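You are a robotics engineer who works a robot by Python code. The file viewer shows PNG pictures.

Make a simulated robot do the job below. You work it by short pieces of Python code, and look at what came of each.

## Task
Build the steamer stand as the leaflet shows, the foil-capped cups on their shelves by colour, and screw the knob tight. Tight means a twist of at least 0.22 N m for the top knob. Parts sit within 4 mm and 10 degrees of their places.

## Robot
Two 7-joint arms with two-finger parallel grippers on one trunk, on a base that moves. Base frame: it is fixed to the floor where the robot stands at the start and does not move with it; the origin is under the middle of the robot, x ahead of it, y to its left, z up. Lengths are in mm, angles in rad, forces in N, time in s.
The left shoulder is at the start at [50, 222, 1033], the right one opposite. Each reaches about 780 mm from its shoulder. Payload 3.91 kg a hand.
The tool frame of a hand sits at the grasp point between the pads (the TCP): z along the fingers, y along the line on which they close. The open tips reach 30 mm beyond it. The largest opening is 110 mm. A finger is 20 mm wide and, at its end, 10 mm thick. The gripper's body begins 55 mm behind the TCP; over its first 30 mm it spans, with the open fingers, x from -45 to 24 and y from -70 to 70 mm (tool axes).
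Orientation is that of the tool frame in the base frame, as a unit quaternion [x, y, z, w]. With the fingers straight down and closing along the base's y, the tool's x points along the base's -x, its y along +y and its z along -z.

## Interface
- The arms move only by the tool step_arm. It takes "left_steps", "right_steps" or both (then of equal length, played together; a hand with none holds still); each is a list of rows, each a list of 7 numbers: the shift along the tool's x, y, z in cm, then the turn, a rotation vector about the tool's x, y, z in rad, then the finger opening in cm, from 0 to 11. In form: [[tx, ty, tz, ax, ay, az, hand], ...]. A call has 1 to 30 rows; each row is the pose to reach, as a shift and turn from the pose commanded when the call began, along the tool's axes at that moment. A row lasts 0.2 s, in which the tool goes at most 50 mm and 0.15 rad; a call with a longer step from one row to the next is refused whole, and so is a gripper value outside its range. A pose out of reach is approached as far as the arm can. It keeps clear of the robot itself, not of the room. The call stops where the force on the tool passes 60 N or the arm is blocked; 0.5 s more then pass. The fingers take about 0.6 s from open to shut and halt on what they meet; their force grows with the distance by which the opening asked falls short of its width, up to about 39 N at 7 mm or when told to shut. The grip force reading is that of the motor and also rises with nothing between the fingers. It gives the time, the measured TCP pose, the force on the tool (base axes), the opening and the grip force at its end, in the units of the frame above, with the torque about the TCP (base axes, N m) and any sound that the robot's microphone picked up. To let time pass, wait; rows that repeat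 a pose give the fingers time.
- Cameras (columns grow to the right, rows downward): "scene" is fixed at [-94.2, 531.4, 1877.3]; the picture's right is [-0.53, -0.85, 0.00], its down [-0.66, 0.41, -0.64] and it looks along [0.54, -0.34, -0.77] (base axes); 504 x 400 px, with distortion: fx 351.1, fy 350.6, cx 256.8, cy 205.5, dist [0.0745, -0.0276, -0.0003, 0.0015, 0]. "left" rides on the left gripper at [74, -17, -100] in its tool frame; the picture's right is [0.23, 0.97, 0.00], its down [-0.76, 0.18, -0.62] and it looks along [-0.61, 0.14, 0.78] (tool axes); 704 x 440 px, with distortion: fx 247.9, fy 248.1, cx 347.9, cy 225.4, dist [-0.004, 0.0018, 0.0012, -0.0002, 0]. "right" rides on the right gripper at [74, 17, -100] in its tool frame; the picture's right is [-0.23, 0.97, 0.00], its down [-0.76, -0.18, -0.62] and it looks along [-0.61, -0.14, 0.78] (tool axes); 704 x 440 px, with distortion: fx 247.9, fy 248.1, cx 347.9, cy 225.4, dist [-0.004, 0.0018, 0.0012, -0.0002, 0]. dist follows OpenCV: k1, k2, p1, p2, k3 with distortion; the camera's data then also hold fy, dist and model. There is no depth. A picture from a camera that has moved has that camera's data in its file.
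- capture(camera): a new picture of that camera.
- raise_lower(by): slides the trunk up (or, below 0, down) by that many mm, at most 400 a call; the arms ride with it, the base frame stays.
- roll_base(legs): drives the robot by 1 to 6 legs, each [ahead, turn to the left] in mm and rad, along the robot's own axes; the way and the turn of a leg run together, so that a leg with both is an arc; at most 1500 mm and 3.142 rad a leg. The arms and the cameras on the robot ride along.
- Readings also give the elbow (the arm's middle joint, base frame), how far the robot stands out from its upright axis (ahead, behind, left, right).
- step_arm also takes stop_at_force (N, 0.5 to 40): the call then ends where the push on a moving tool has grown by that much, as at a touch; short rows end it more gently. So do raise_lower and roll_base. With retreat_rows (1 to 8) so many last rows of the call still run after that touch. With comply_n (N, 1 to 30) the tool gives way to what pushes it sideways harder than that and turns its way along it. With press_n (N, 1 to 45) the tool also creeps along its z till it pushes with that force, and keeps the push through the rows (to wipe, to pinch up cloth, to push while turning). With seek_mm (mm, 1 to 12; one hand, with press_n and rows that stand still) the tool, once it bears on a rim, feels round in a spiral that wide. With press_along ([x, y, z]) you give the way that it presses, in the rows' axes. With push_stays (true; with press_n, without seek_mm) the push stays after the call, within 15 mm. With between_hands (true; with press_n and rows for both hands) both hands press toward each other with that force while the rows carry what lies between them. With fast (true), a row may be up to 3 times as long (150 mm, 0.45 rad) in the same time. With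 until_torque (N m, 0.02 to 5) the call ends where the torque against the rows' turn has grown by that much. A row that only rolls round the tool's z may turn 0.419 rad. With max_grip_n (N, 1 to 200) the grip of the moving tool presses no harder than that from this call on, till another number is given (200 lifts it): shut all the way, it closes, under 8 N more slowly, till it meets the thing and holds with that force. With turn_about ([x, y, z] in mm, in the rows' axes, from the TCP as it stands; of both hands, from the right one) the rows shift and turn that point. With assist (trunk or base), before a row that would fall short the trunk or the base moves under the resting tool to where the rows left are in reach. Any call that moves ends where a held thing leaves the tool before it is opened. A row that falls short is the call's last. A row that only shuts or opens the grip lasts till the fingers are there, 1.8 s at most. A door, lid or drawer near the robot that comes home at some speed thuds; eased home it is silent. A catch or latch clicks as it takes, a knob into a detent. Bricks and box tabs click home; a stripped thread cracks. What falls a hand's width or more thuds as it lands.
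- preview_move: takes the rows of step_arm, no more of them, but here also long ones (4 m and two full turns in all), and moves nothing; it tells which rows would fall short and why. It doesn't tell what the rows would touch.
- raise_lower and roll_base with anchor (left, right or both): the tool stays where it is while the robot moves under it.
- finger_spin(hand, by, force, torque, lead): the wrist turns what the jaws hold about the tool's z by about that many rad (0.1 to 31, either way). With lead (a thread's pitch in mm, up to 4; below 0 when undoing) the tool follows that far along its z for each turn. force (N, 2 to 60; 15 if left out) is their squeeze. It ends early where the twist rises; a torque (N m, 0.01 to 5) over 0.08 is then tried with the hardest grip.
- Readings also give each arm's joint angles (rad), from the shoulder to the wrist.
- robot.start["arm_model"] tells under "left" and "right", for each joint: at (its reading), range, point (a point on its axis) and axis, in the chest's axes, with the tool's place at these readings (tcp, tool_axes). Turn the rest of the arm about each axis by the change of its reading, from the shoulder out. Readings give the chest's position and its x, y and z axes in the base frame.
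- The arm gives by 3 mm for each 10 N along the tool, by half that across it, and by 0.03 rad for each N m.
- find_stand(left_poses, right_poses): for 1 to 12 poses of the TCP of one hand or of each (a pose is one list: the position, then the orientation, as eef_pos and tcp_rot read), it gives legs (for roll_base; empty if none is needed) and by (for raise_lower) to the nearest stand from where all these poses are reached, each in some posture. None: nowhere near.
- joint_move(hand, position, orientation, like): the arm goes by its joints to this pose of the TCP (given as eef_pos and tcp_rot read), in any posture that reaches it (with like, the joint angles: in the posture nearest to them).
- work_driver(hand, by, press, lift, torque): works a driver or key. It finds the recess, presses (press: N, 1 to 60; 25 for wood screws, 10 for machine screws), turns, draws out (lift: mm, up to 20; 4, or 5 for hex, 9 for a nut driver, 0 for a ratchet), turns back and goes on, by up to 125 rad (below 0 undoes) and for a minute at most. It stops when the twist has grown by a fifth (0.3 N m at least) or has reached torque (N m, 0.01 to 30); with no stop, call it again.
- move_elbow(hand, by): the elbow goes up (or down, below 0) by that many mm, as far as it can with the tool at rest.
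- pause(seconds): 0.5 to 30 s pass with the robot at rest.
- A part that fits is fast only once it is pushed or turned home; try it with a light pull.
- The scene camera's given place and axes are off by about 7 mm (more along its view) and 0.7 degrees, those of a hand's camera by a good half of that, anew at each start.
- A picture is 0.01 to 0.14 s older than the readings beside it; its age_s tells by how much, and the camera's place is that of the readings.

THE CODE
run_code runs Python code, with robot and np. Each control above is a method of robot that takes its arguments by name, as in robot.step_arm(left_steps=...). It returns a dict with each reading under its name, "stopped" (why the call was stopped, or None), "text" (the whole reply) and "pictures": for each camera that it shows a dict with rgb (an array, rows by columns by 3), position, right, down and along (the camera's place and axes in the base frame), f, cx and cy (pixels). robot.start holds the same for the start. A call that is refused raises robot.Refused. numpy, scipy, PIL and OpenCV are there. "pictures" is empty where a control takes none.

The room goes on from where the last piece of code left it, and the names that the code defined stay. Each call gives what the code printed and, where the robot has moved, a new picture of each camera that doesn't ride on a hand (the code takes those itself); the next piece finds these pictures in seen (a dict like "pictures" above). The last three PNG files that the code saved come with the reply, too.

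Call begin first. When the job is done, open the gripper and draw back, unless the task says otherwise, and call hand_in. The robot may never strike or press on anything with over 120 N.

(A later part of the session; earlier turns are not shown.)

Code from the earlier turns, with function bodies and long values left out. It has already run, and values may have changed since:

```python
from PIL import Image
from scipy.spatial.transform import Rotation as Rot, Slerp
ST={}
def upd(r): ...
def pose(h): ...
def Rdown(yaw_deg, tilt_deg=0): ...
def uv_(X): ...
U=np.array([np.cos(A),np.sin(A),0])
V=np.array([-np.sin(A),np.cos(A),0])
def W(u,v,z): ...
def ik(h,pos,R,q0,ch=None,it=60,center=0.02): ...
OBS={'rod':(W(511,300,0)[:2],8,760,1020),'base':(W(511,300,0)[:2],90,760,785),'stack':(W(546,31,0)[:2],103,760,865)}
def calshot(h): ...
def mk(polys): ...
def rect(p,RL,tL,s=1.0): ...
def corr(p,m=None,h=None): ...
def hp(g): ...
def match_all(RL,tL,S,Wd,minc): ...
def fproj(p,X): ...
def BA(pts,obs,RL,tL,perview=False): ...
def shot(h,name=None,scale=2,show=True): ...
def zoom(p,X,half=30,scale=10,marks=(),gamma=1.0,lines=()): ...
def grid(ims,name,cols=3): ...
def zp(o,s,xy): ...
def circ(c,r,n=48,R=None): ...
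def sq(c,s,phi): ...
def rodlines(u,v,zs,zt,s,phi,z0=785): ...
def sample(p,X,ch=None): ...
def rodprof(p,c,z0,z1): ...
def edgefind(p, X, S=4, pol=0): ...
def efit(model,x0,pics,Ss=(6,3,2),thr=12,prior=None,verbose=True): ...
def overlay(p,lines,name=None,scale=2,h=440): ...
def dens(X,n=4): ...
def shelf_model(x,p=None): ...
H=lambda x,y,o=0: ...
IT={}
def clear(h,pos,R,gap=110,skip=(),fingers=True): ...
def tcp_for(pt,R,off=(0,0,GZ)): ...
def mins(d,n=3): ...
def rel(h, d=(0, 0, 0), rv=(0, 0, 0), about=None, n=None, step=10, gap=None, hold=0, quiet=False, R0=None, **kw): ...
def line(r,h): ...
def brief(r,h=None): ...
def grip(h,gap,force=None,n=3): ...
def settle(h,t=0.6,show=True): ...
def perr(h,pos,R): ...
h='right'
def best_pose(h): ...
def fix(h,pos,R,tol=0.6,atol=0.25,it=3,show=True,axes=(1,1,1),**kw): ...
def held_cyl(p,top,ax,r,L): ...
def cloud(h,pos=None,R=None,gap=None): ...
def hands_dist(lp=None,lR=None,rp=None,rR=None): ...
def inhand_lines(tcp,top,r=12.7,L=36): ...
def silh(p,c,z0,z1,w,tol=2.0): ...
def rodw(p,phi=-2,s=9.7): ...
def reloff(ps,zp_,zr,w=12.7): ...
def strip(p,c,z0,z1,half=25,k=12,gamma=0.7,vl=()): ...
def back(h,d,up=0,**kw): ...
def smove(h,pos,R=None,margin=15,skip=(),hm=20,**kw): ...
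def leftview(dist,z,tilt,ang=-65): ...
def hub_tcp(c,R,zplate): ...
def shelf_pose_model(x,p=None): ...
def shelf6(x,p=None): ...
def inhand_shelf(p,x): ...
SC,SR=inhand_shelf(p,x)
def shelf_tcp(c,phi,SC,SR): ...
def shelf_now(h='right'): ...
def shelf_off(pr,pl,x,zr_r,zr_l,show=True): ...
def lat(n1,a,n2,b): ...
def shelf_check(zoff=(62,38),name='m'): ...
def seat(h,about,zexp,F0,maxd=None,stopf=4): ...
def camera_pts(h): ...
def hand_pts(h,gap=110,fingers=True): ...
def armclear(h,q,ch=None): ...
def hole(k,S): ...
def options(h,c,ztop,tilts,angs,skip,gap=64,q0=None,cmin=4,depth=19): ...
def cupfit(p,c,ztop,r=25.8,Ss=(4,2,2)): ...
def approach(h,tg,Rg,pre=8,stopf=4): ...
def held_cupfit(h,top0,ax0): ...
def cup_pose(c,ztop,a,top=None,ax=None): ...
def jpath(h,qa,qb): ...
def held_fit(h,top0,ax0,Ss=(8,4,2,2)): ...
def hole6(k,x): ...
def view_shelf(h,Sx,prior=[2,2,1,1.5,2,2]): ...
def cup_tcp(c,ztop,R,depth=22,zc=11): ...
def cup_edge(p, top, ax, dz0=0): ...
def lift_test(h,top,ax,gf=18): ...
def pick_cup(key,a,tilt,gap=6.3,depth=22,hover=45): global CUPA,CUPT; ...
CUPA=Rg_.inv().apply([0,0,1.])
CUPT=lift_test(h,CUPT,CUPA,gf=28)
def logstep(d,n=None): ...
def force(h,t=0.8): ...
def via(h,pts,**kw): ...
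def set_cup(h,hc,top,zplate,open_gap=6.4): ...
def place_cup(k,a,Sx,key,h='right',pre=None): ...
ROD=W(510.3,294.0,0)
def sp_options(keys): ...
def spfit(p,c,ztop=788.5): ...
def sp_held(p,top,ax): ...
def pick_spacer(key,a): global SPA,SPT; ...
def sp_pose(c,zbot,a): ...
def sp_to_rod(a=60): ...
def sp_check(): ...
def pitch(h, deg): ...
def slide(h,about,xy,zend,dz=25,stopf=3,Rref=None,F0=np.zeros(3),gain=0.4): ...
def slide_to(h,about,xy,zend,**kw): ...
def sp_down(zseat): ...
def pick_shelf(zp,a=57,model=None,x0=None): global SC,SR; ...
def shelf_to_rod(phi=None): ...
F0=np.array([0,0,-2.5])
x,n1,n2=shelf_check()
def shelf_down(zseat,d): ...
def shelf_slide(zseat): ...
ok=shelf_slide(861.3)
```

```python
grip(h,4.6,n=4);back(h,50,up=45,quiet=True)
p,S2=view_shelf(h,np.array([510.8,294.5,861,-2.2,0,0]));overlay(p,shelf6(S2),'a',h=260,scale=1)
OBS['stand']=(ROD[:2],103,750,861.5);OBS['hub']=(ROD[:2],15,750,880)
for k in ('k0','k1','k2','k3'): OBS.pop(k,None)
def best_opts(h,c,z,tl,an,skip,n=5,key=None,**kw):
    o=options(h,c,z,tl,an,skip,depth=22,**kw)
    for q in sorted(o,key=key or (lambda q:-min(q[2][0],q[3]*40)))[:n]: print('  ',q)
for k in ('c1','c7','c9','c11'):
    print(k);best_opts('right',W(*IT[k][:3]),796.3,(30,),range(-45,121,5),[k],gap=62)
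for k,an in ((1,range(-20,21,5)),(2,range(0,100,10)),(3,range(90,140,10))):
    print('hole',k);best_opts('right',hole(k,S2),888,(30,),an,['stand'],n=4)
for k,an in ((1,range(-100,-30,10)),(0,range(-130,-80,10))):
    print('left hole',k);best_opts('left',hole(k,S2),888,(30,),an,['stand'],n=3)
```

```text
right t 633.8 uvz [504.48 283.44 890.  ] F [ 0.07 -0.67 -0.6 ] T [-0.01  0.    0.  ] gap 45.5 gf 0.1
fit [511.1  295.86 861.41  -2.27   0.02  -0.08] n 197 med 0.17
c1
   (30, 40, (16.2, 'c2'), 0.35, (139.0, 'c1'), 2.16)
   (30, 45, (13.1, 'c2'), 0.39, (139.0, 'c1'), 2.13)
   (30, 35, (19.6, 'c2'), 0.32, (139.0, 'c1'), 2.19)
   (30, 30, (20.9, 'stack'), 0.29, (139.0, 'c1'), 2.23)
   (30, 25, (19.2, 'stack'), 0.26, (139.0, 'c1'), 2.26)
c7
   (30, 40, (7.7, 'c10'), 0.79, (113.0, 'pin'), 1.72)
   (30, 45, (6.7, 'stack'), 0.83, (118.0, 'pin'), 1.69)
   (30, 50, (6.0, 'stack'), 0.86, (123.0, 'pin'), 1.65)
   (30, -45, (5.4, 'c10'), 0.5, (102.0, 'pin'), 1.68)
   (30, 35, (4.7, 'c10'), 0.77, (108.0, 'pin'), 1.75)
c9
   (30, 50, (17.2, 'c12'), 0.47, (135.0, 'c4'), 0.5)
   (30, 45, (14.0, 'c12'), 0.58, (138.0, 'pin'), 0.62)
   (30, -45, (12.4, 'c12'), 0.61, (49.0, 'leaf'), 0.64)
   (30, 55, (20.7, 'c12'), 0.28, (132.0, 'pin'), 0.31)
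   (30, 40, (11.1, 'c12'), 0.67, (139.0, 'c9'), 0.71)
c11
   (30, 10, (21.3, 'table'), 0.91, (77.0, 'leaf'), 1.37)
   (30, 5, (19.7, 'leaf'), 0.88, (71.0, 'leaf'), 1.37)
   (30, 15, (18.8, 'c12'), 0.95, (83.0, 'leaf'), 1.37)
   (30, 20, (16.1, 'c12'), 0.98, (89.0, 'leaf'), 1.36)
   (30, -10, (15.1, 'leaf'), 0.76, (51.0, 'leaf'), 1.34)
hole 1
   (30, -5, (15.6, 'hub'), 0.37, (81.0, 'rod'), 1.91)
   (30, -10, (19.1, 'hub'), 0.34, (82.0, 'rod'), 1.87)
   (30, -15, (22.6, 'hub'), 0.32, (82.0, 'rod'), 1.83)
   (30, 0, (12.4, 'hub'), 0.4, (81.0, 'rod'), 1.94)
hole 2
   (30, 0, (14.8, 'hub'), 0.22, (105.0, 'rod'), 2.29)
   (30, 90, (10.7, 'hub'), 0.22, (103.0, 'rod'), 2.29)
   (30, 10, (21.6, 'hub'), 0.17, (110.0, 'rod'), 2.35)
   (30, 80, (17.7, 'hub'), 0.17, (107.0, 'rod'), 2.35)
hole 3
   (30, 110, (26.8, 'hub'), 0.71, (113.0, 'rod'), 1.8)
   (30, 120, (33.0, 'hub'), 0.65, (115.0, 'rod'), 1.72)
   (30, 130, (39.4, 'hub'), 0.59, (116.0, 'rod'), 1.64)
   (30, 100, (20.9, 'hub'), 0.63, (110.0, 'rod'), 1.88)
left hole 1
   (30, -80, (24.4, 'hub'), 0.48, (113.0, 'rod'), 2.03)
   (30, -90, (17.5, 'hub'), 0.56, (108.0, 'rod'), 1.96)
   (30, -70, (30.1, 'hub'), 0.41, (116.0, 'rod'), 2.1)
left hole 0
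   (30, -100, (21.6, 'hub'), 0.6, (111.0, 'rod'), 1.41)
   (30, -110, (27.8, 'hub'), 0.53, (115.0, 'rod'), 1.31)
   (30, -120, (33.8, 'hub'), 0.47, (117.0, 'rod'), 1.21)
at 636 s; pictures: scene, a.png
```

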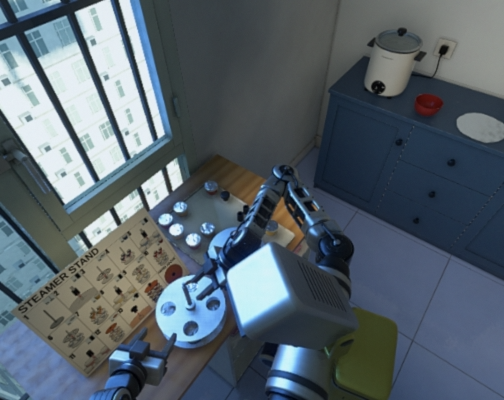

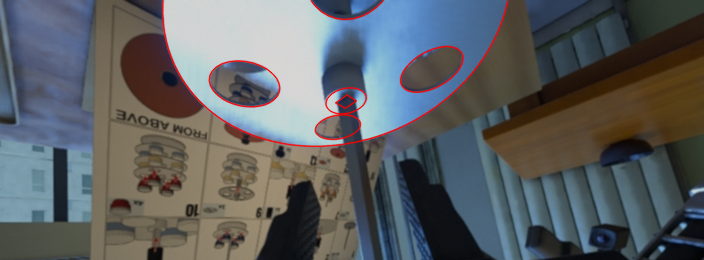

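```python
def pick_cup(key,a,tilt=30,gap=6.2,depth=22,hover=45,pull=None):
    global CUPT,CUPA
    h='right';Rg=Rdown(21+a,tilt);c=W(*IT[key][:2],796.3);tg=cup_tcp(c,796.3,Rg,depth)
    cl_=mins(clear(h,tg,Rg,gap*10,skip=[key]));print('clear',cl_)
    if cl_[0][0]<3.5: raise RuntimeError('tight')
    via(h,[(tg+[0,0,110],Rg)],gap=gap);via(h,[(tg+[0,0,hover],Rg)],margin=8)
    settle(h,0.5,False);p=shot(h)
    x=cupfit(p,c,796.3);d=W(*x[:3])-c
    if np.linalg.norm(d)>4.5: overlay(p,[circ(W(*x[:3]),x[3])],'a',h=300);raise RuntimeError('cup not where expected')
    c=c+d*0.8;tg=cup_tcp(c,796.3,Rg,depth)
    if not approach(h,tg,Rg): shot(h,'a');raise RuntimeError('approach')
    pg,Rg_=best_pose(h)
    CUPT=Rg_.inv().apply(c-pg);CUPT[1]=0.2;CUPA=Rg_.inv().apply([0,0,1.])
    CUPT=lift_test(h,CUPT,CUPA,gf=28);OBS.pop(key,None)
    if pull is not None:
        r=rel(h,pull,step=4,quiet=True,stop_at_force=4)
        if r['stopped']: raise RuntimeError('pull stopped')
    z0=pose(h)[0][2]
    for i in range(3):
        r=rel(h,[0,0,z0+95-pose(h)[0][2]],step=4,quiet=True,stop_at_force=4)
        if not r['stopped']: break
        F,_=force(h)
        if ST[h+'_finger_gap']<47 or np.linalg.norm(F)>2.5: raise RuntimeError('lift stopped')
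    settle(h,0.5,False);p=shot(h);x,L=cup_edge(p,CUPT,CUPA);print('after lift',x)
    return zoom(p,(358,180),70,4,lines=L)
def place_cup(k,a,Sx,key,h='right'):
    z=Sx[2];Hc=hole(k,Sx);d=W(np.cos(np.radians(a)),np.sin(np.radians(a)),0);zc=z+90
    if k==1: pts=[cup_pose(W(560,110,0),zc,10),cup_pose(W(465,200,0),zc,0),cup_pose(W(455,343,0),zc,a)]
    elif k==2: pts=[cup_pose(W(560,110,0),zc,10),cup_pose(W(470,190,0),zc,a),cup_pose(Hc,zc,a)]
    else: pts=[cup_pose(W(620,100,0),zc,70),cup_pose(Hc-d*50,zc,a)]
    c0=pose(h)[0]+pose(h)[1].apply(CUPT)
    if c0[2]<zc-10 and zc>960: via(h,[(pose(h)[0]+[0,0,min(60,zc-c0[2])],None)],step=8)
    via(h,pts+[cup_pose(Hc,z+70,a)],margin=8,step=12,astep=0.06)
    p,x=view_shelf(h,Sx);Hc=hole6(k,x);t,R=p['tcp'];xe,L=cup_edge(p,CUPT,CUPA);top=CUPT+min(0,xe[0]+0.5)*CUPA
    c=t+R.apply(top);print('cup',uv_(c),'hole',uv_(Hc),'in hand',xe)
    im=overlay(p,shelf6(x)[:5]+L,h=260,scale=1)
    if np.linalg.norm((c-Hc)[:2])>5: Image.fromarray(im).save('a.png');raise RuntimeError('hole offset')
    if not set_cup(h,Hc,top,min(Hc[2],z)-1.0): shot(h,'a');raise RuntimeError('not seated')
    OBS[key]=(Hc[:2],26,z-15,z+27)
    if k==2: back(h,10,up=45,quiet=True)
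    else: back(h,35,up=25,quiet=True)
    p,x=view_shelf(h,x if k==1 else [*x[:4],0,0])
    Image.fromarray(np.vstack([im,overlay(p,shelf6(x)[:1],h=260,scale=1)])).resize((1056,780)).save('a.png')
    return x
def leave(k,z):
    zc=z+115
    if k==1: via(h,[(W(440,330,zc),Rdown(21-5,30)),(W(460,200,zc),Rdown(21,30)),(W(580,90,zc),Rdown(21+15,30))],margin=10)
    elif k==2: via(h,[(W(475,190,zc),Rdown(21+10,30)),(W(580,90,zc),Rdown(21+15,30))],margin=10)
    else: via(h,[(W(610,120,zc),Rdown(21+80,30)),(W(640,40,zc),Rdown(21+45,30))],margin=10)
leftview(360,960,50,ang=-85)
via(h,[(W(520,200,990),Rdown(21+60,40)),(W(600,60,980),Rdown(21+40,30))],margin=10)
Image.fromarray(pick_cup('c1',33)).save('b.png')
```

```text
left hand radial clearance 207.0998403140105 [0.939, 0.77, -0.511, 1.504, 1.906, -1.761, -1.08] [236.36 683.28 945.9 ]
clear [(21.0, 'c2'), (21.3, 'table'), (22.1, 'stack')]
fit [ 511.69 -131.41  796.31   25.8 ] n 52 med 0.16
approach err [0.14 1.09 0.02] [ 0.05  0.38 -0.06]
right t 650.8 uvz [ 507.33 -132.73  805.1 ] F [-1.05 -1.63  2.7 ] T [-0.01  0.06  0.03] gap 50.1 gf 25.2
slip test [ 0.45  0.17 25.51] [ 0.43  0.17 25.51] [ 0.43  0.17 25.51] gap 50.1 gf 25.6
after lift [ 0.52  0.21 25.63]
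at 660 s; pictures: scene, b.png
```

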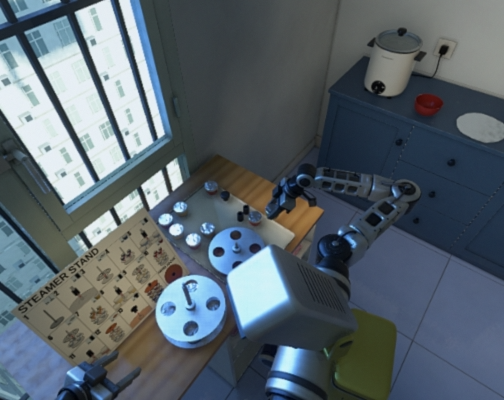

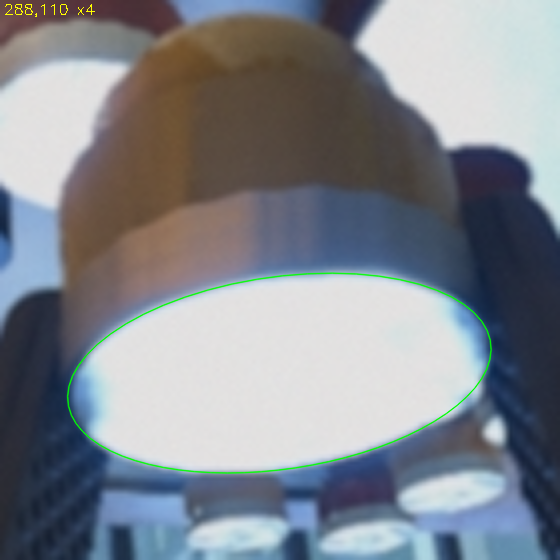

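```python
x=place_cup(1,-7,S2,'k1');leave(1,861)
```

```text
fit [512.48 293.9  861.26  -2.21  -0.01   0.04] n 149 med 0.19
cup [467.74 345.26 932.12] hole [467.44 342.55 861.28] in hand [ 0.4   0.34 25.55]
  cup err [-1.65  1.27 18.77] F [ 0.05 -0.66 -0.34]
  cup err [ 0.07 -0.51 -0.5 ] F [-0.16  0.55 -0.32]
right t 678.3 uvz [462.83 342.91 895.4 ] F [ 0.05  0.41 -0.3 ] T [0.   0.   0.01] gap 64.0 gf 0.0
fit [512.09 292.66 861.36  -2.25  -1.76  -1.89] n 195 med 0.2
at 684 s; pictures: scene, a.png
```

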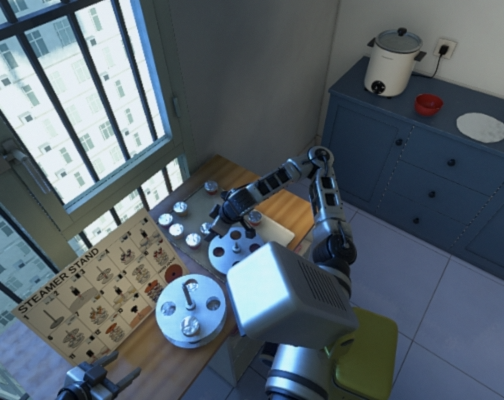

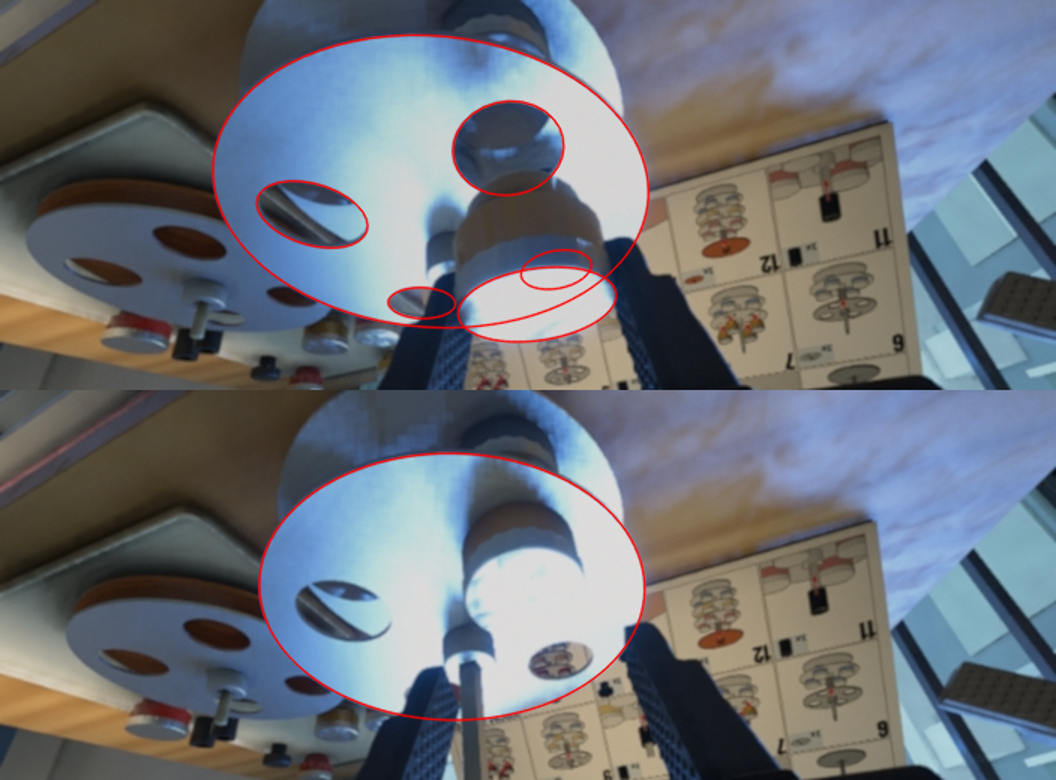

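```python
def transfer(Sx):
    hl='left';z=Sx[2];Rg0=Rdown(21-82,30)
    H1=hole6(1,Sx);tg=cup_tcp(H1,H1[2]+26,Rg0)
    via(hl,[(W(460,420,z+125),Rg0)],gap=6.4);via(hl,[(tg+[0,0,45],Rg0)],margin=10)
    p,x=view_shelf(hl,Sx)
    Rt=Rot.from_rotvec(np.radians(x[4])*U+np.radians(x[5])*V);n=Rt.apply([0,0,1.])
    cc=hole6(1,x)+26*n
    xc=efit(lambda y,p:[circ(cc+W(y[0],y[1],0)+y[2]*n,25.6,48,R=Rt)],[0,0,0],[p],Ss=(4,2,2),thr=10,prior=[1.5,1.5,0.5])
    cc=cc+W(xc[0],xc[1],0)*0.7+xc[2]*n
    im=overlay(p,shelf6(x)[:1]+[circ(cc,25.6,R=Rt)],h=260,scale=1)
    if np.abs(xc).max()>3: Image.fromarray(im).save('a.png');raise RuntimeError('cup fit')
    Rg=Rt*Rg0;tg=cc+Rt.apply(cup_tcp(cc,cc[2],Rg0,21)-cc)
    if not approach(hl,tg,Rg): shot(hl,'a');raise RuntimeError('approach')
    pg,Rg_=best_pose(hl);LT=Rg_.inv().apply(cc-pg);LT[1]=0;LA=Rg_.inv().apply(n)
    LT=lift_test(hl,LT,LA,gf=28);OBS.pop('k1')
    for i in range(3):
        r=rel(hl,[0,0,tg[2]+46-pose(hl)[0][2]],step=3,stop_at_force=5,quiet=True)
        if not r['stopped']: break
        F,_=force(hl)
        if ST[hl+'_finger_gap']<47 or np.linalg.norm(F)>2.5: raise RuntimeError('lift stopped')
    S0=np.array([*x[:4],0,0]);H0=hole(0,S0)
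    via(hl,[cup_pose(W(510,375,0),z+72,-92,LT,LA),cup_pose(H0,z+68,-103,LT,LA)],margin=10,step=10,astep=0.06)
    p,x=view_shelf(hl,S0);xe,L=cup_edge(p,LT,LA);t,R=p['tcp'];top=LT+min(0,xe[0]+0.5)*LA;c=t+R.apply(top);Hc=hole6(0,x);print('cup',uv_(c),'hole',uv_(Hc),xe)
    im=np.vstack([im,overlay(p,shelf6(x)[:5]+L,h=260,scale=1)])
    if np.linalg.norm((c-Hc)[:2])>5: Image.fromarray(im).save('a.png');raise RuntimeError('hole offset')
    if not set_cup(hl,Hc,top,z-1.5): shot(hl,'a');raise RuntimeError('not seated')
    OBS['k0']=(Hc[:2],26,z-15,z+27);back(hl,45,up=15,quiet=True)
    p,x=view_shelf(hl,np.array([*x[:4],-2,2.2]))
    Image.fromarray(np.vstack([im,overlay(p,shelf6(x)[:1],h=260,scale=1)])).save('a.png')
    leftview(360,z+100,50,ang=-85)
    return x
x=transfer(np.array([511.2,294.2,861.3,-2.25,-1.76,-1.89]))
```

```text
fit [510.71 293.96 862.29  -2.06  -1.65  -2.12] n 159 med 0.18
fit [0.66 0.02 0.41] n 37 med 0.24
approach err [0.9  0.67 0.09] [ 0.31  0.17 -0.22]
left t 692.8 uvz [465.24 350.02 894.7 ] F [-0.77  0.51 -0.1 ] T [ 0.   -0.02 -0.02] gap 50.3 gf 24.2
slip test [-0.25 -0.24 25.06] [-0.3  -0.25 25.04] [-0.29 -0.24 25.05] gap 50.3 gf 24.1
fit [511.37 294.18 861.05  -1.8   -0.07  -0.07] n 141 med 0.13
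cup [558.52 339.39 930.35] hole [559.7  339.57 861.06] [-0.24 -0.12 25.1 ]
  cup err [ 1.21  0.59 21.27] F [-0.09  0.04 -0.64]
left t 708.2 uvz [560.58 345.02 897.1 ] F [ 0.6  -0.12  0.4 ] T [-0.04  0.    0.01] gap 50.3 gf 24.2
  > stopped in row 12 (left hand): the force on the tool changed by as much as was asked; the commanded pose now lies on the row's line, as far along as the tool got
  cup err [-0.17 -0.46  0.32] F [0.2  0.22 0.63]
left t 709.9 uvz [560.64 344.89 897.1 ] F [-0.07  0.67  0.3 ] T [ 0.01 -0.04  0.03] gap 64.6 gf 0.0
fit [511.07 293.59 862.2   -0.52  -3.35   2.58] n 165 med 0.29
left hand radial clearance 208.91327758272428 [0.995, 0.831, -0.635, 1.503, 1.97, -1.688, -1.112] [228.81 692.07 967.2 ]
at 714 s; pictures: scene, a.png
```

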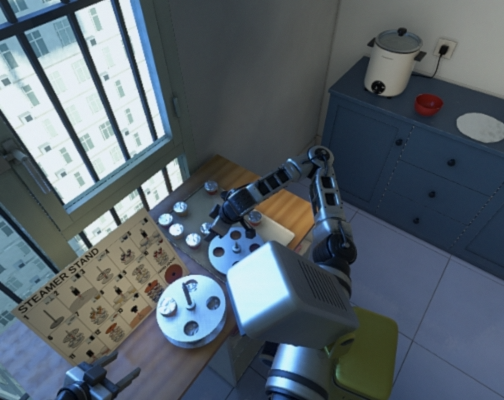

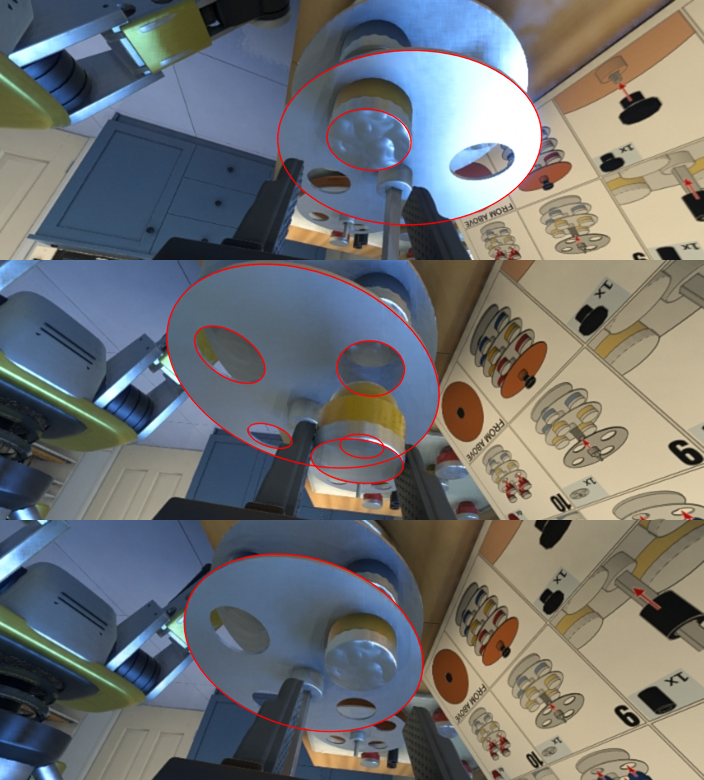

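```python
Image.fromarray(pick_cup('c11',14)).save('b.png')
x=place_cup(2,10,np.array([511.2,294.0,861.8,-0.8,-3.2,2.6]),'k2');leave(2,861)
```

```text
clear [(19.4, 'c12'), (21.3, 'table'), (25.9, 'leaf')]
fit [786.    92.77 796.3   25.8 ] n 52 med 0.17
approach err [-0.97  0.62 -0.03] [-0.14  0.1  -0.14]
right t 723.3 uvz [779.24  92.6  805.7 ] F [-0.04 -0.09  0.5 ] T [ 0.04  0.02 -0.03] gap 50.6 gf 26.4
slip test [ 0.25  0.39 25.59] [ 0.18  0.42 25.57] [ 0.18  0.42 25.56] gap 50.6 gf 26.0
after lift [ 0.2   0.38 25.8 ]
fit [511.32 294.43 861.45  -1.84  -2.29   2.19] n 139 med 0.19
cup [465.46 246.74 931.6 ] hole [463.03 249.15 865.11] in hand [ 0.38  0.29 25.48]
  cup err [-0.44  0.32 22.5 ] F [-0.23 -0.26 -0.81]
right t 747.8 uvz [457.16 248.05 894.9 ] F [0.59 0.42 0.5 ] T [-0.03 -0.01 -0.02] gap 50.4 gf 25.9
  > stopped in row 13 (right hand): the force on the tool changed by as much as was asked; the commanded pose now lies on the row's line, as far along as the tool got
  cup err [-0.21  0.31 -1.22] F [ 0.06 -0.25  0.41]
right t 749.8 uvz [457.16 248.05 894.9 ] F [-0.05 -0.41 -0.7 ] T [ 0.   -0.02  0.  ] gap 64.6 gf 0.0
fit [511.26 294.02 860.97  -1.87   0.06   0.23] n 165 med 0.18
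at 754 s; pictures: scene, b.png, a.png
```

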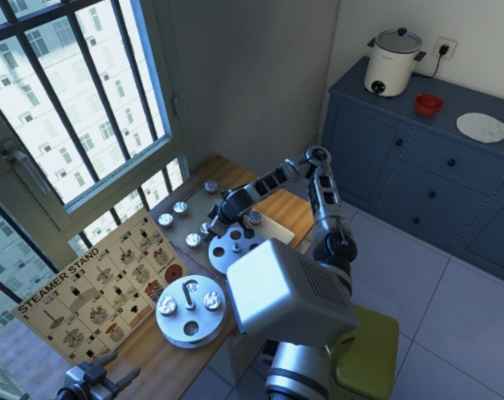

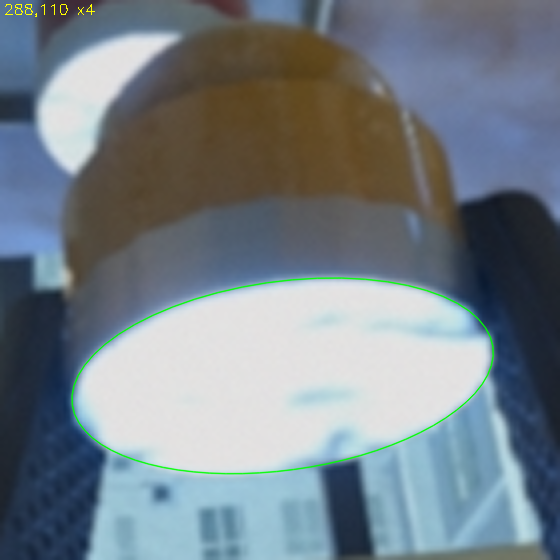

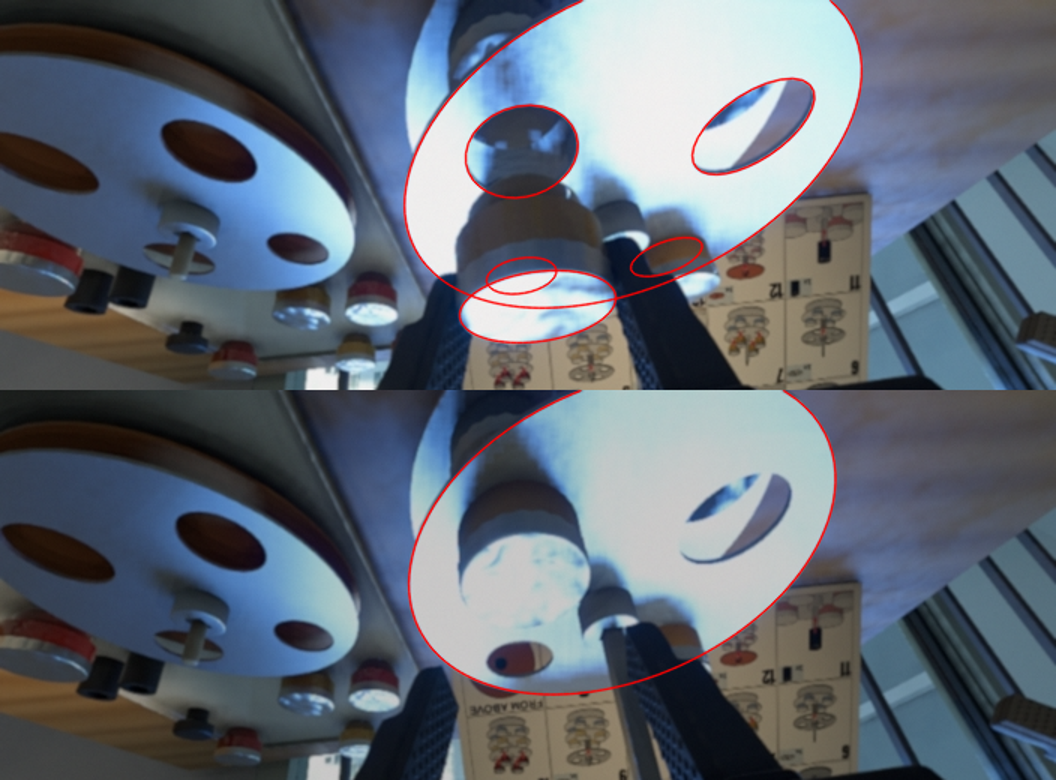

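```python
Image.fromarray(pick_cup('c7',42,gap=6.1)).save('b.png')
x=place_cup(1,-7,np.array([511.2,294.0,861.2,-1.9,0,0]),'k1');leave(1,861)
```

```text
clear [(7.5, 'stack'), (9.1, 'c10'), (21.3, 'table')]
fit [697.39  19.59 796.32  25.87] n 52 med 0.16
approach err [-1.03  0.43  0.19] [ 0.05 -0.08  0.09]
right t 762.7 uvz [691.91  15.79 805.  ] F [ 0.36 -0.46 -0.8 ] T [-0.03  0.    0.01] gap 50.4 gf 26.0
slip test [-0.07  0.09 25.74] [-0.05  0.05 25.75] [-0.05  0.04 25.76] gap 50.4 gf 26.0
after lift [-0.06  0.06 25.77]
fit [511.36 293.55 861.65  -2.02   0.03   0.08] n 119 med 0.17
cup [467.48 343.12 931.95] hole [466.16 342.06 861.73] in hand [-0.12  0.42 25.71]
  cup err [-0.07  0.12 18.76] F [ 0.18  0.04 -1.26]
  cup err [-0.29  0.41 -1.97] F [ 0.39 -0.43  1.9 ]
right t 788.9 uvz [459.2  342.38 893.7 ] F [0.25 0.65 0.6 ] T [-0.03  0.02  0.03] gap 64.5 gf 0.0
fit [511.3  294.26 860.94  -2.45  -1.44  -0.69] n 129 med 0.2
at 795 s; pictures: scene, b.png, a.png
```

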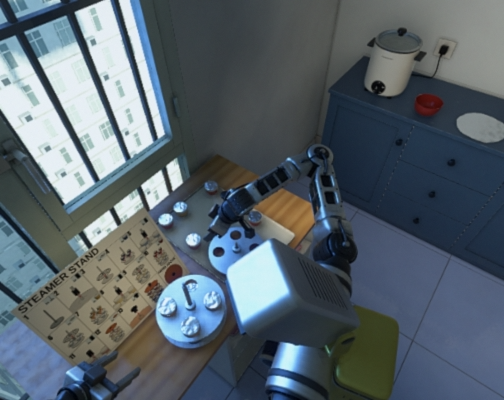

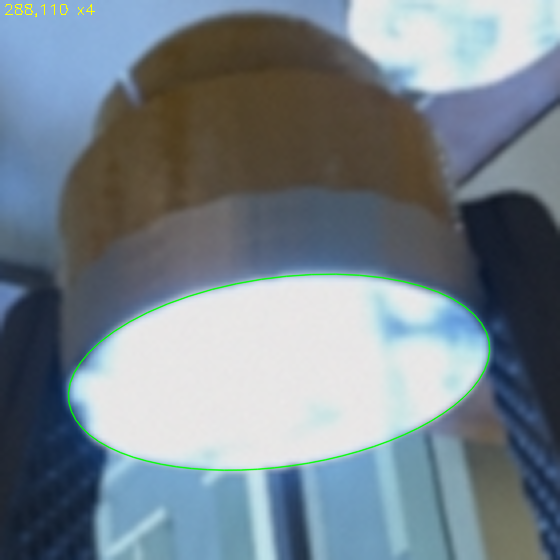

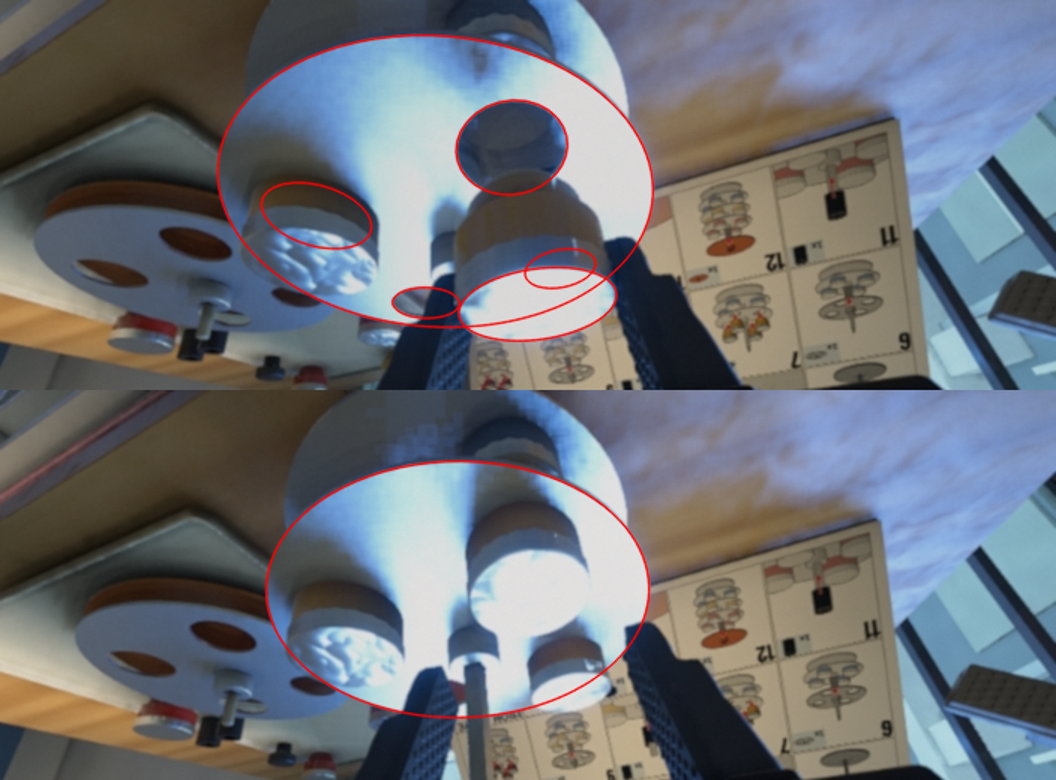

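```python
Image.fromarray(pick_cup('c9',42,pull=W(-70,-15,0))).save('b.png')
x=place_cup(3,112,np.array([511.0,294.2,861.2,-2.0,-1.3,-0.9]),'k3');leave(3,861)
```

```text
clear [(12.2, 'c12'), (21.3, 'table'), (66.0, 'c4')]
fit [850.43   6.11 796.28  25.61] n 52 med 0.16
approach err [-1.19  0.74 -0.71] [-0.19  0.07  0.09]
right t 804.7 uvz [845.16   1.74 803.  ] F [-0.04 -0.09  0.4 ] T [-0.02  0.02  0.02] gap 50.6 gf 26.3
slip test [ 0.63  0.43 25.5 ] [ 0.59  0.44 25.48] [ 0.6   0.43 25.48] gap 50.6 gf 26.7
after lift [ 0.73  0.31 25.67]
fit [510.42 294.51 861.69  -0.98  -1.33  -0.87] n 96 med 0.14
cup [556.25 245.61 931.01] hole [556.48 246.86 863.5 ] in hand [ 0.61 -0.29 26.14]
  cup err [ 0.25  0.3  20.14] F [ 0.03  0.03 -0.53]
  cup err [-0.43  0.73 -1.49] F [0.2  0.42 0.22]
right t 833.3 uvz [558.53 242.87 894.5 ] F [ 0.35  0.08 -0.4 ] T [ 0.02 -0.01  0.02] gap 64.9 gf 0.0
fit [510.95 293.65 861.24  -4.76   0.1    0.01] n 118 med 0.21
at 838 s; pictures: scene, b.png, a.png
```

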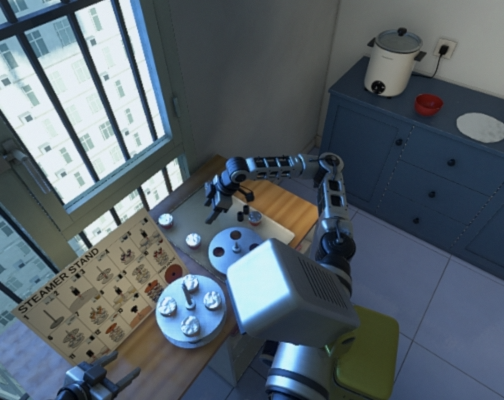

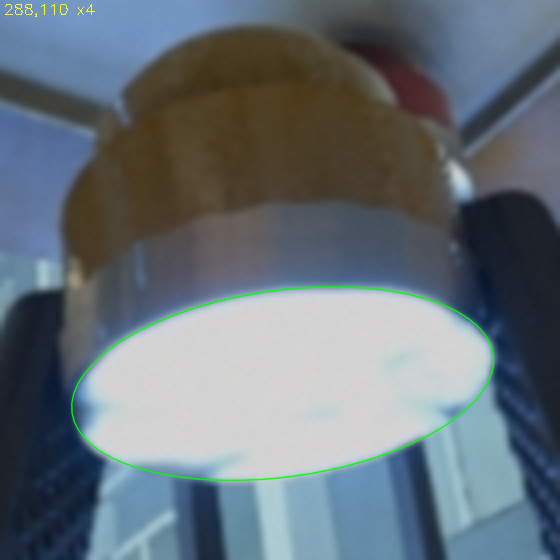

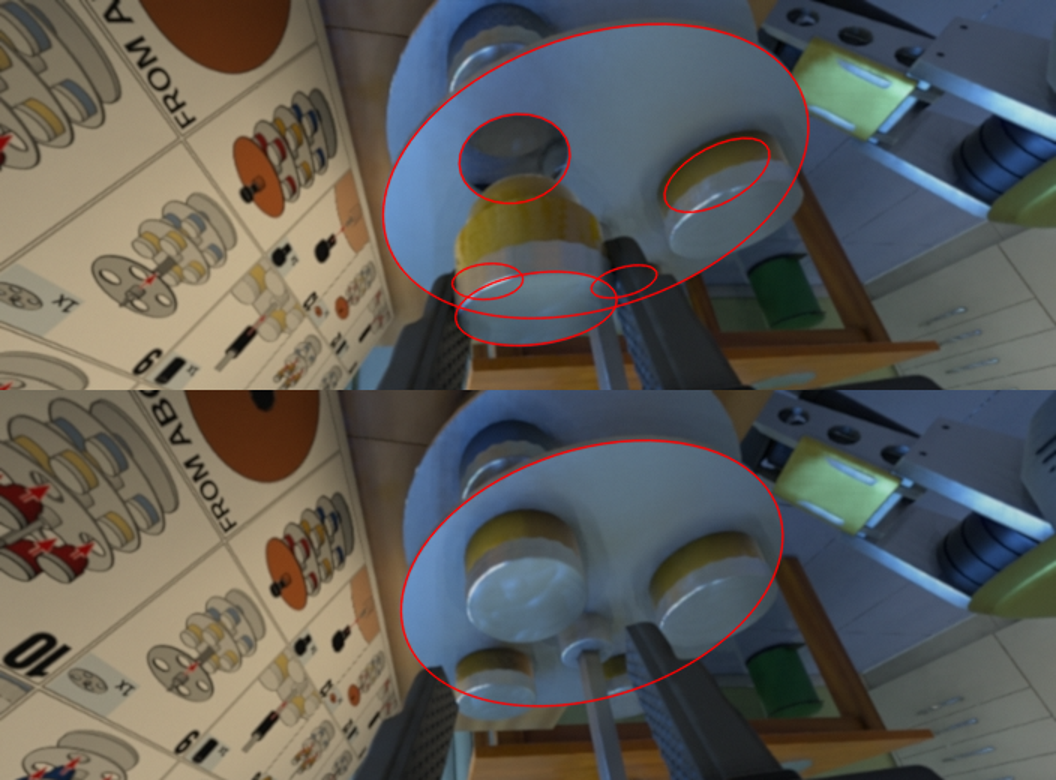

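```python
def sp_options(keys,gap=35,cmin=3):
    for k in keys:
        res=[]
        for a in range(-45,126,5):
            R=Rdown(21+a,45);t=tcp_for(W(*IT[k][:2],783),R)
            c=mins(clear('right',t,R,gap,skip=[k]),2)
            if c[0][0]>cmin:
                o=ik('right',t,R,ST['right_joint angles'],it=40)
                if o[1]<2: res.append((c,a,round(float(o[2]),2)))
        print(k);[print('  ',r) for r in res]
print(list(OBS))
sp_options(['sp1','sp2'])
```

```text
['rod', 'base', 'stack', 'c2', 'c4', 'c10', 'c12', 'sp1', 'sp2', 'knob', 'stand', 'hub', 'stackhub', 'pin', 'k0', 'k2', 'k1', 'k3']
sp1
   ([(4.2, 'c2'), (15.2, 'table')], 85, 0.47)
   ([(5.9, 'c2'), (15.2, 'table')], 90, 0.42)
   ([(6.4, 'c2'), (15.2, 'table')], 95, 0.37)
   ([(6.3, 'c2'), (15.2, 'table')], 100, 0.32)
   ([(6.7, 'c2'), (13.5, 'sp2')], 105, 0.26)
   ([(7.4, 'c2'), (11.7, 'sp2')], 110, 0.19)
   ([(8.7, 'c2'), (10.1, 'sp2')], 115, 0.07)
sp2
at 838 s; pictures: none, as the robot has not moved
```

```python
Rg=Rdown(21+97,45);tg=tcp_for(W(*IT['sp1'][:2],783),Rg)
via(h,[(tg+[0,0,120],Rg)],gap=3.5);via(h,[(tg+[0,0,55],Rg)])
settle(h,0.5,False);p=shot(h)
xc=cupfit(p,W(586.5,-132,0),796.3);x1=spfit(p,W(*IT['sp1'][:3]));x2=spfit(p,W(*IT['sp2'][:3]))
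overlay(p,[circ(W(*x[:3]),x[3]) for x in (xc,x1,x2)],'a',h=300)
IT['c2'][:2]=xc[:2];OBS['c2']=(W(*xc[:3])[:2],26,750,796.5)
for k,x in (('sp1',x1),('sp2',x2)): IT[k][:2]=x[:2];OBS[k]=(W(*x[:3])[:2],13,750,789)
sp_options(['sp1'],gap=34)
```

```text
fit [ 585.54 -129.09  796.34   26.31] n 45 med 0.23
fit [ 644.96 -155.19  788.46   12.64] n 22 med 0.39
fit [ 642.61 -108.72  788.49   12.65] n 35 med 0.15
sp1
   ([(3.3, 'c2'), (11.3, 'sp2')], 60, 0.25)
   ([(3.7, 'c2'), (13.3, 'sp2')], 65, 0.67)
   ([(3.7, 'c2'), (15.0, 'sp2')], 70, 0.62)
   ([(4.3, 'c2'), (15.2, 'table')], 75, 0.57)
   ([(5.4, 'c2'), (15.2, 'table')], 80, 0.52)
   ([(7.0, 'c2'), (15.2, 'table')], 85, 0.47)
   ([(8.1, 'c2'), (15.2, 'table')], 90, 0.42)
   ([(7.9, 'c2'), (15.2, 'table')], 95, 0.37)
   ([(8.1, 'c2'), (15.2, 'table')], 100, 0.31)
   ([(8.8, 'c2'), (15.2, 'table')], 105, 0.25)
   ([(9.9, 'c2'), (15.2, 'table')], 110, 0.18)
   ([(11.3, 'c2'), (15.2, 'table')], 115, 0.07)
at 842 s; pictures: scene, a.png
```

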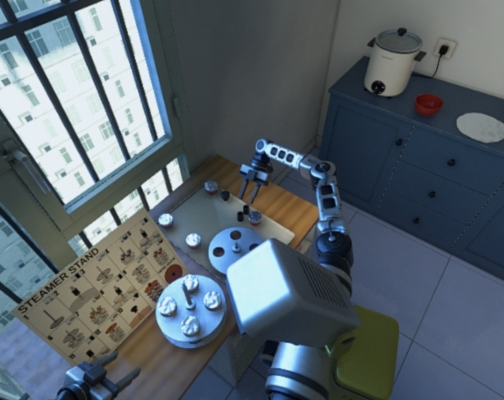

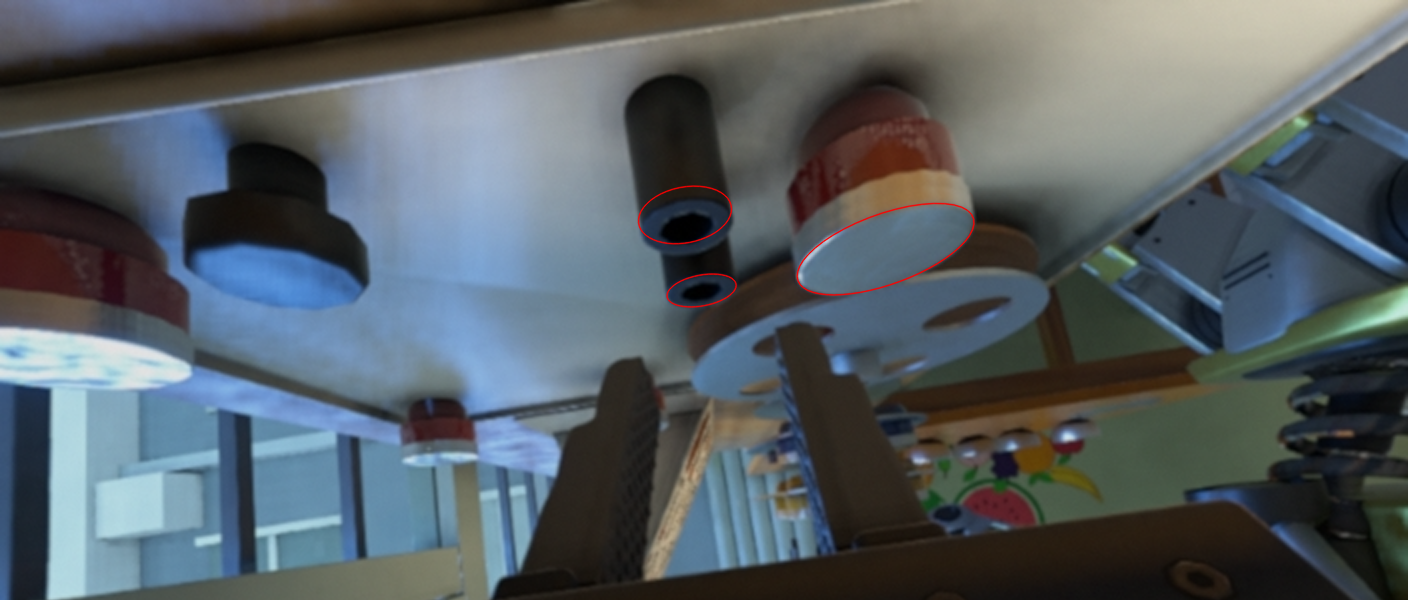

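```python
x1=efit(lambda x,p:[circ(W(*x[:3]),x[3],40)],[644.5,-150.3,788.5,12.8],[p],Ss=(2,2),thr=5,prior=[3,3,0.2,0.15])
IT['sp1'][:2]=x1[:2];OBS['sp1']=(W(*x1[:3])[:2],13,750,789)
_spfit=spfit
def spfit(p,c,ztop=788.5):
    c=uv_(np.array(c));return efit(lambda x,p:[circ(W(*x[:3]),x[3],40)],[c[0],c[1],ztop,12.8],[p],Ss=(2.5,2,2),thr=5,prior=[3,3,0.2,0.15])
a1=zoom(p,W(*x1[:3]),60,5,lines=[circ(W(*x1[:3]),12.8)],gamma=0.7)
a2=pick_spacer('sp1',97)
grid([a1,a2],'a',2)
```

```text
fit [ 644.92 -149.19  788.53   13.16] n 41 med 0.26
[(5.0, 'c2'), (15.2, 'table'), (16.9, 'sp2')]
fit [ 645.91 -150.5   788.52   13.09] n 43 med 0.31
approach err [-0.4  -0.03 -0.28] [-0.11 -0.19 -0.04]
right t 850.4 uvz [ 646.46 -163.75  796.3 ] F [-0.01 -0.32  0.  ] T [ 0.01 -0.01  0.03] gap 23.8 gf 25.5
[-4.11  0.2  14.89] [-0.71 -0.   -0.71]
at 855 s; pictures: scene, a.png
```

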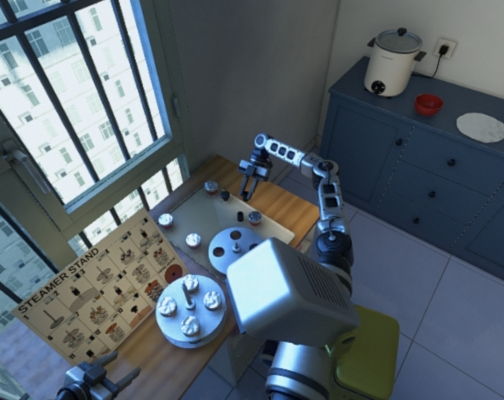

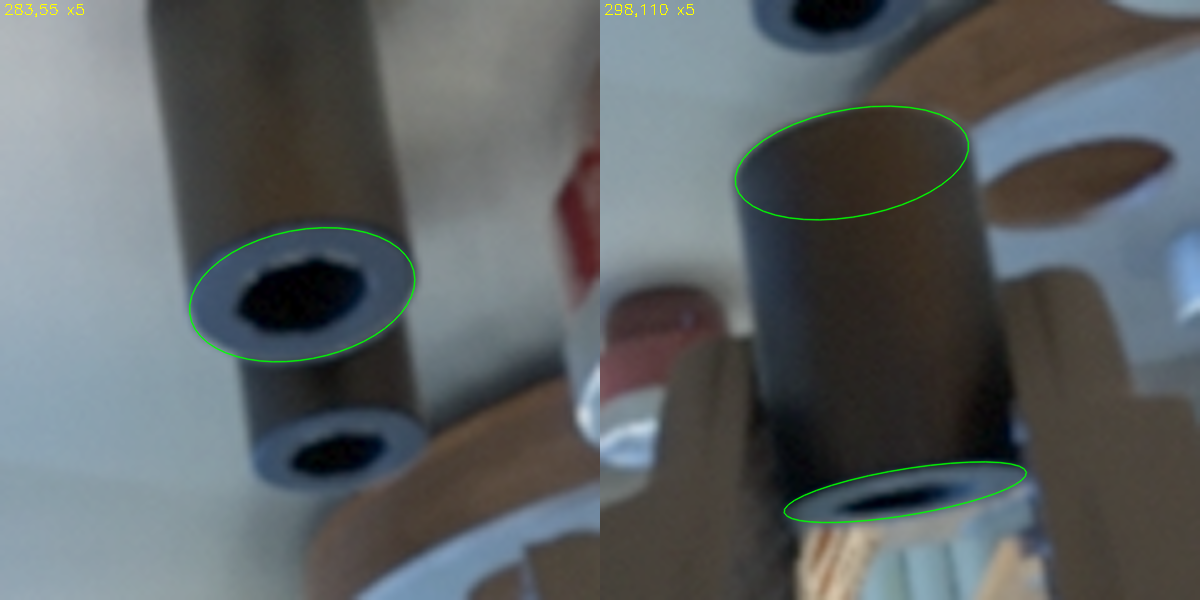

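```python
ROD=W(510.8,294.4,0)
n1,d1,n2,d2=sp_to_rod()
```

```text
left hand radial clearance 60.228111662940464 [1.159, 0.703, -0.742, 2.028, 1.665, -1.421, -0.188] [273.4  674.84 999.  ]
50.0
bottom z 1014.7 F [ 0.12  0.06 -0.08]
   right part -1.13 12.63 model -1.1 rod -0.47 6.39
   left part -1.48 12.76 model 0.55 rod -0.27 6.42
at 866 s; pictures: scene, m.png
```

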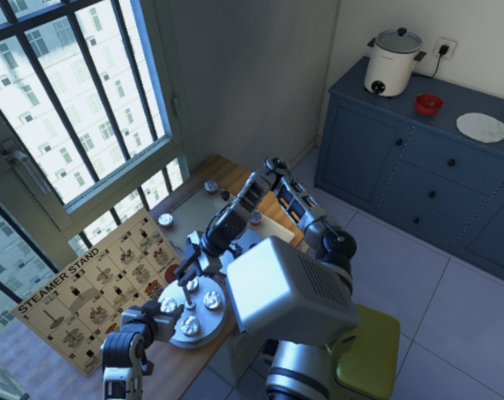

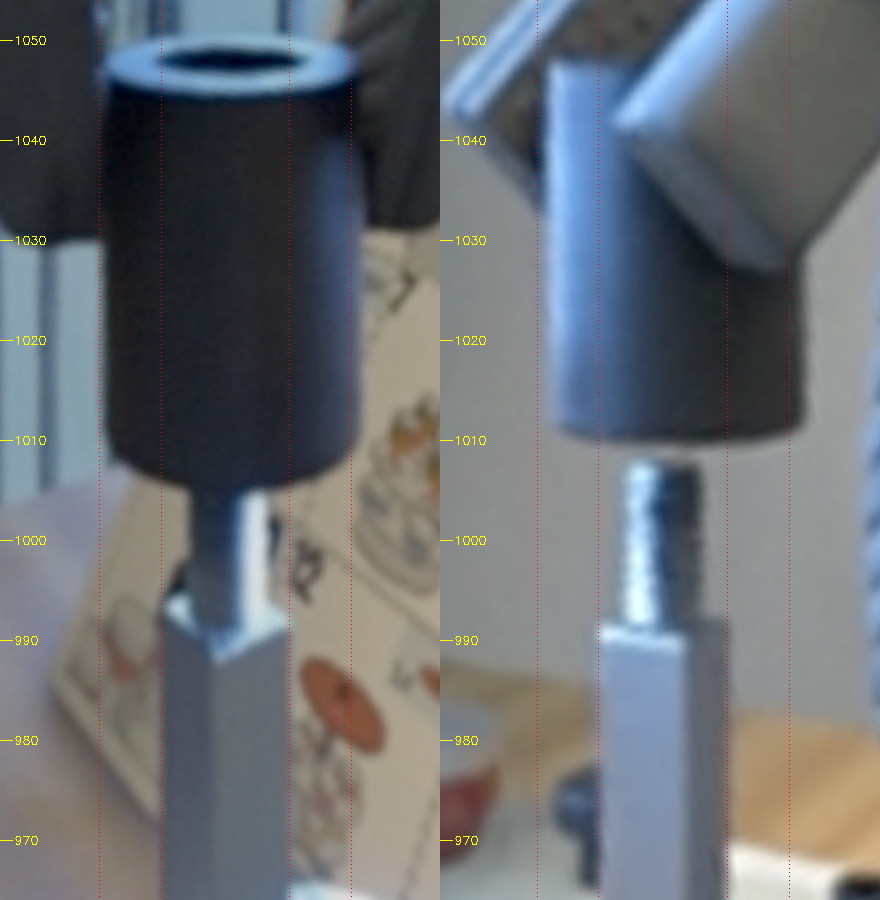

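```python
SPT=SPT-2.7*SPA;SPM=SPT-18*SPA
rel(h,lat(n1,0.6,n2,1.2)+[0,0,-2],pitch(h,0.8),about=SPM,step=2,stop_at_force=3,quiet=True)
rel(h,[0,0,-11],step=2,stop_at_force=3,quiet=True)
n1,d1,n2,d2=sp_check()
```

```text
bottom z 998.2 F [0.12 0.11 0.18]
   right part -0.41 12.51 model -0.22 rod -0.2 6.47
   left part -0.14 12.2 model 1.59 rod -0.27 6.42
at 869 s; pictures: scene, m.png
```

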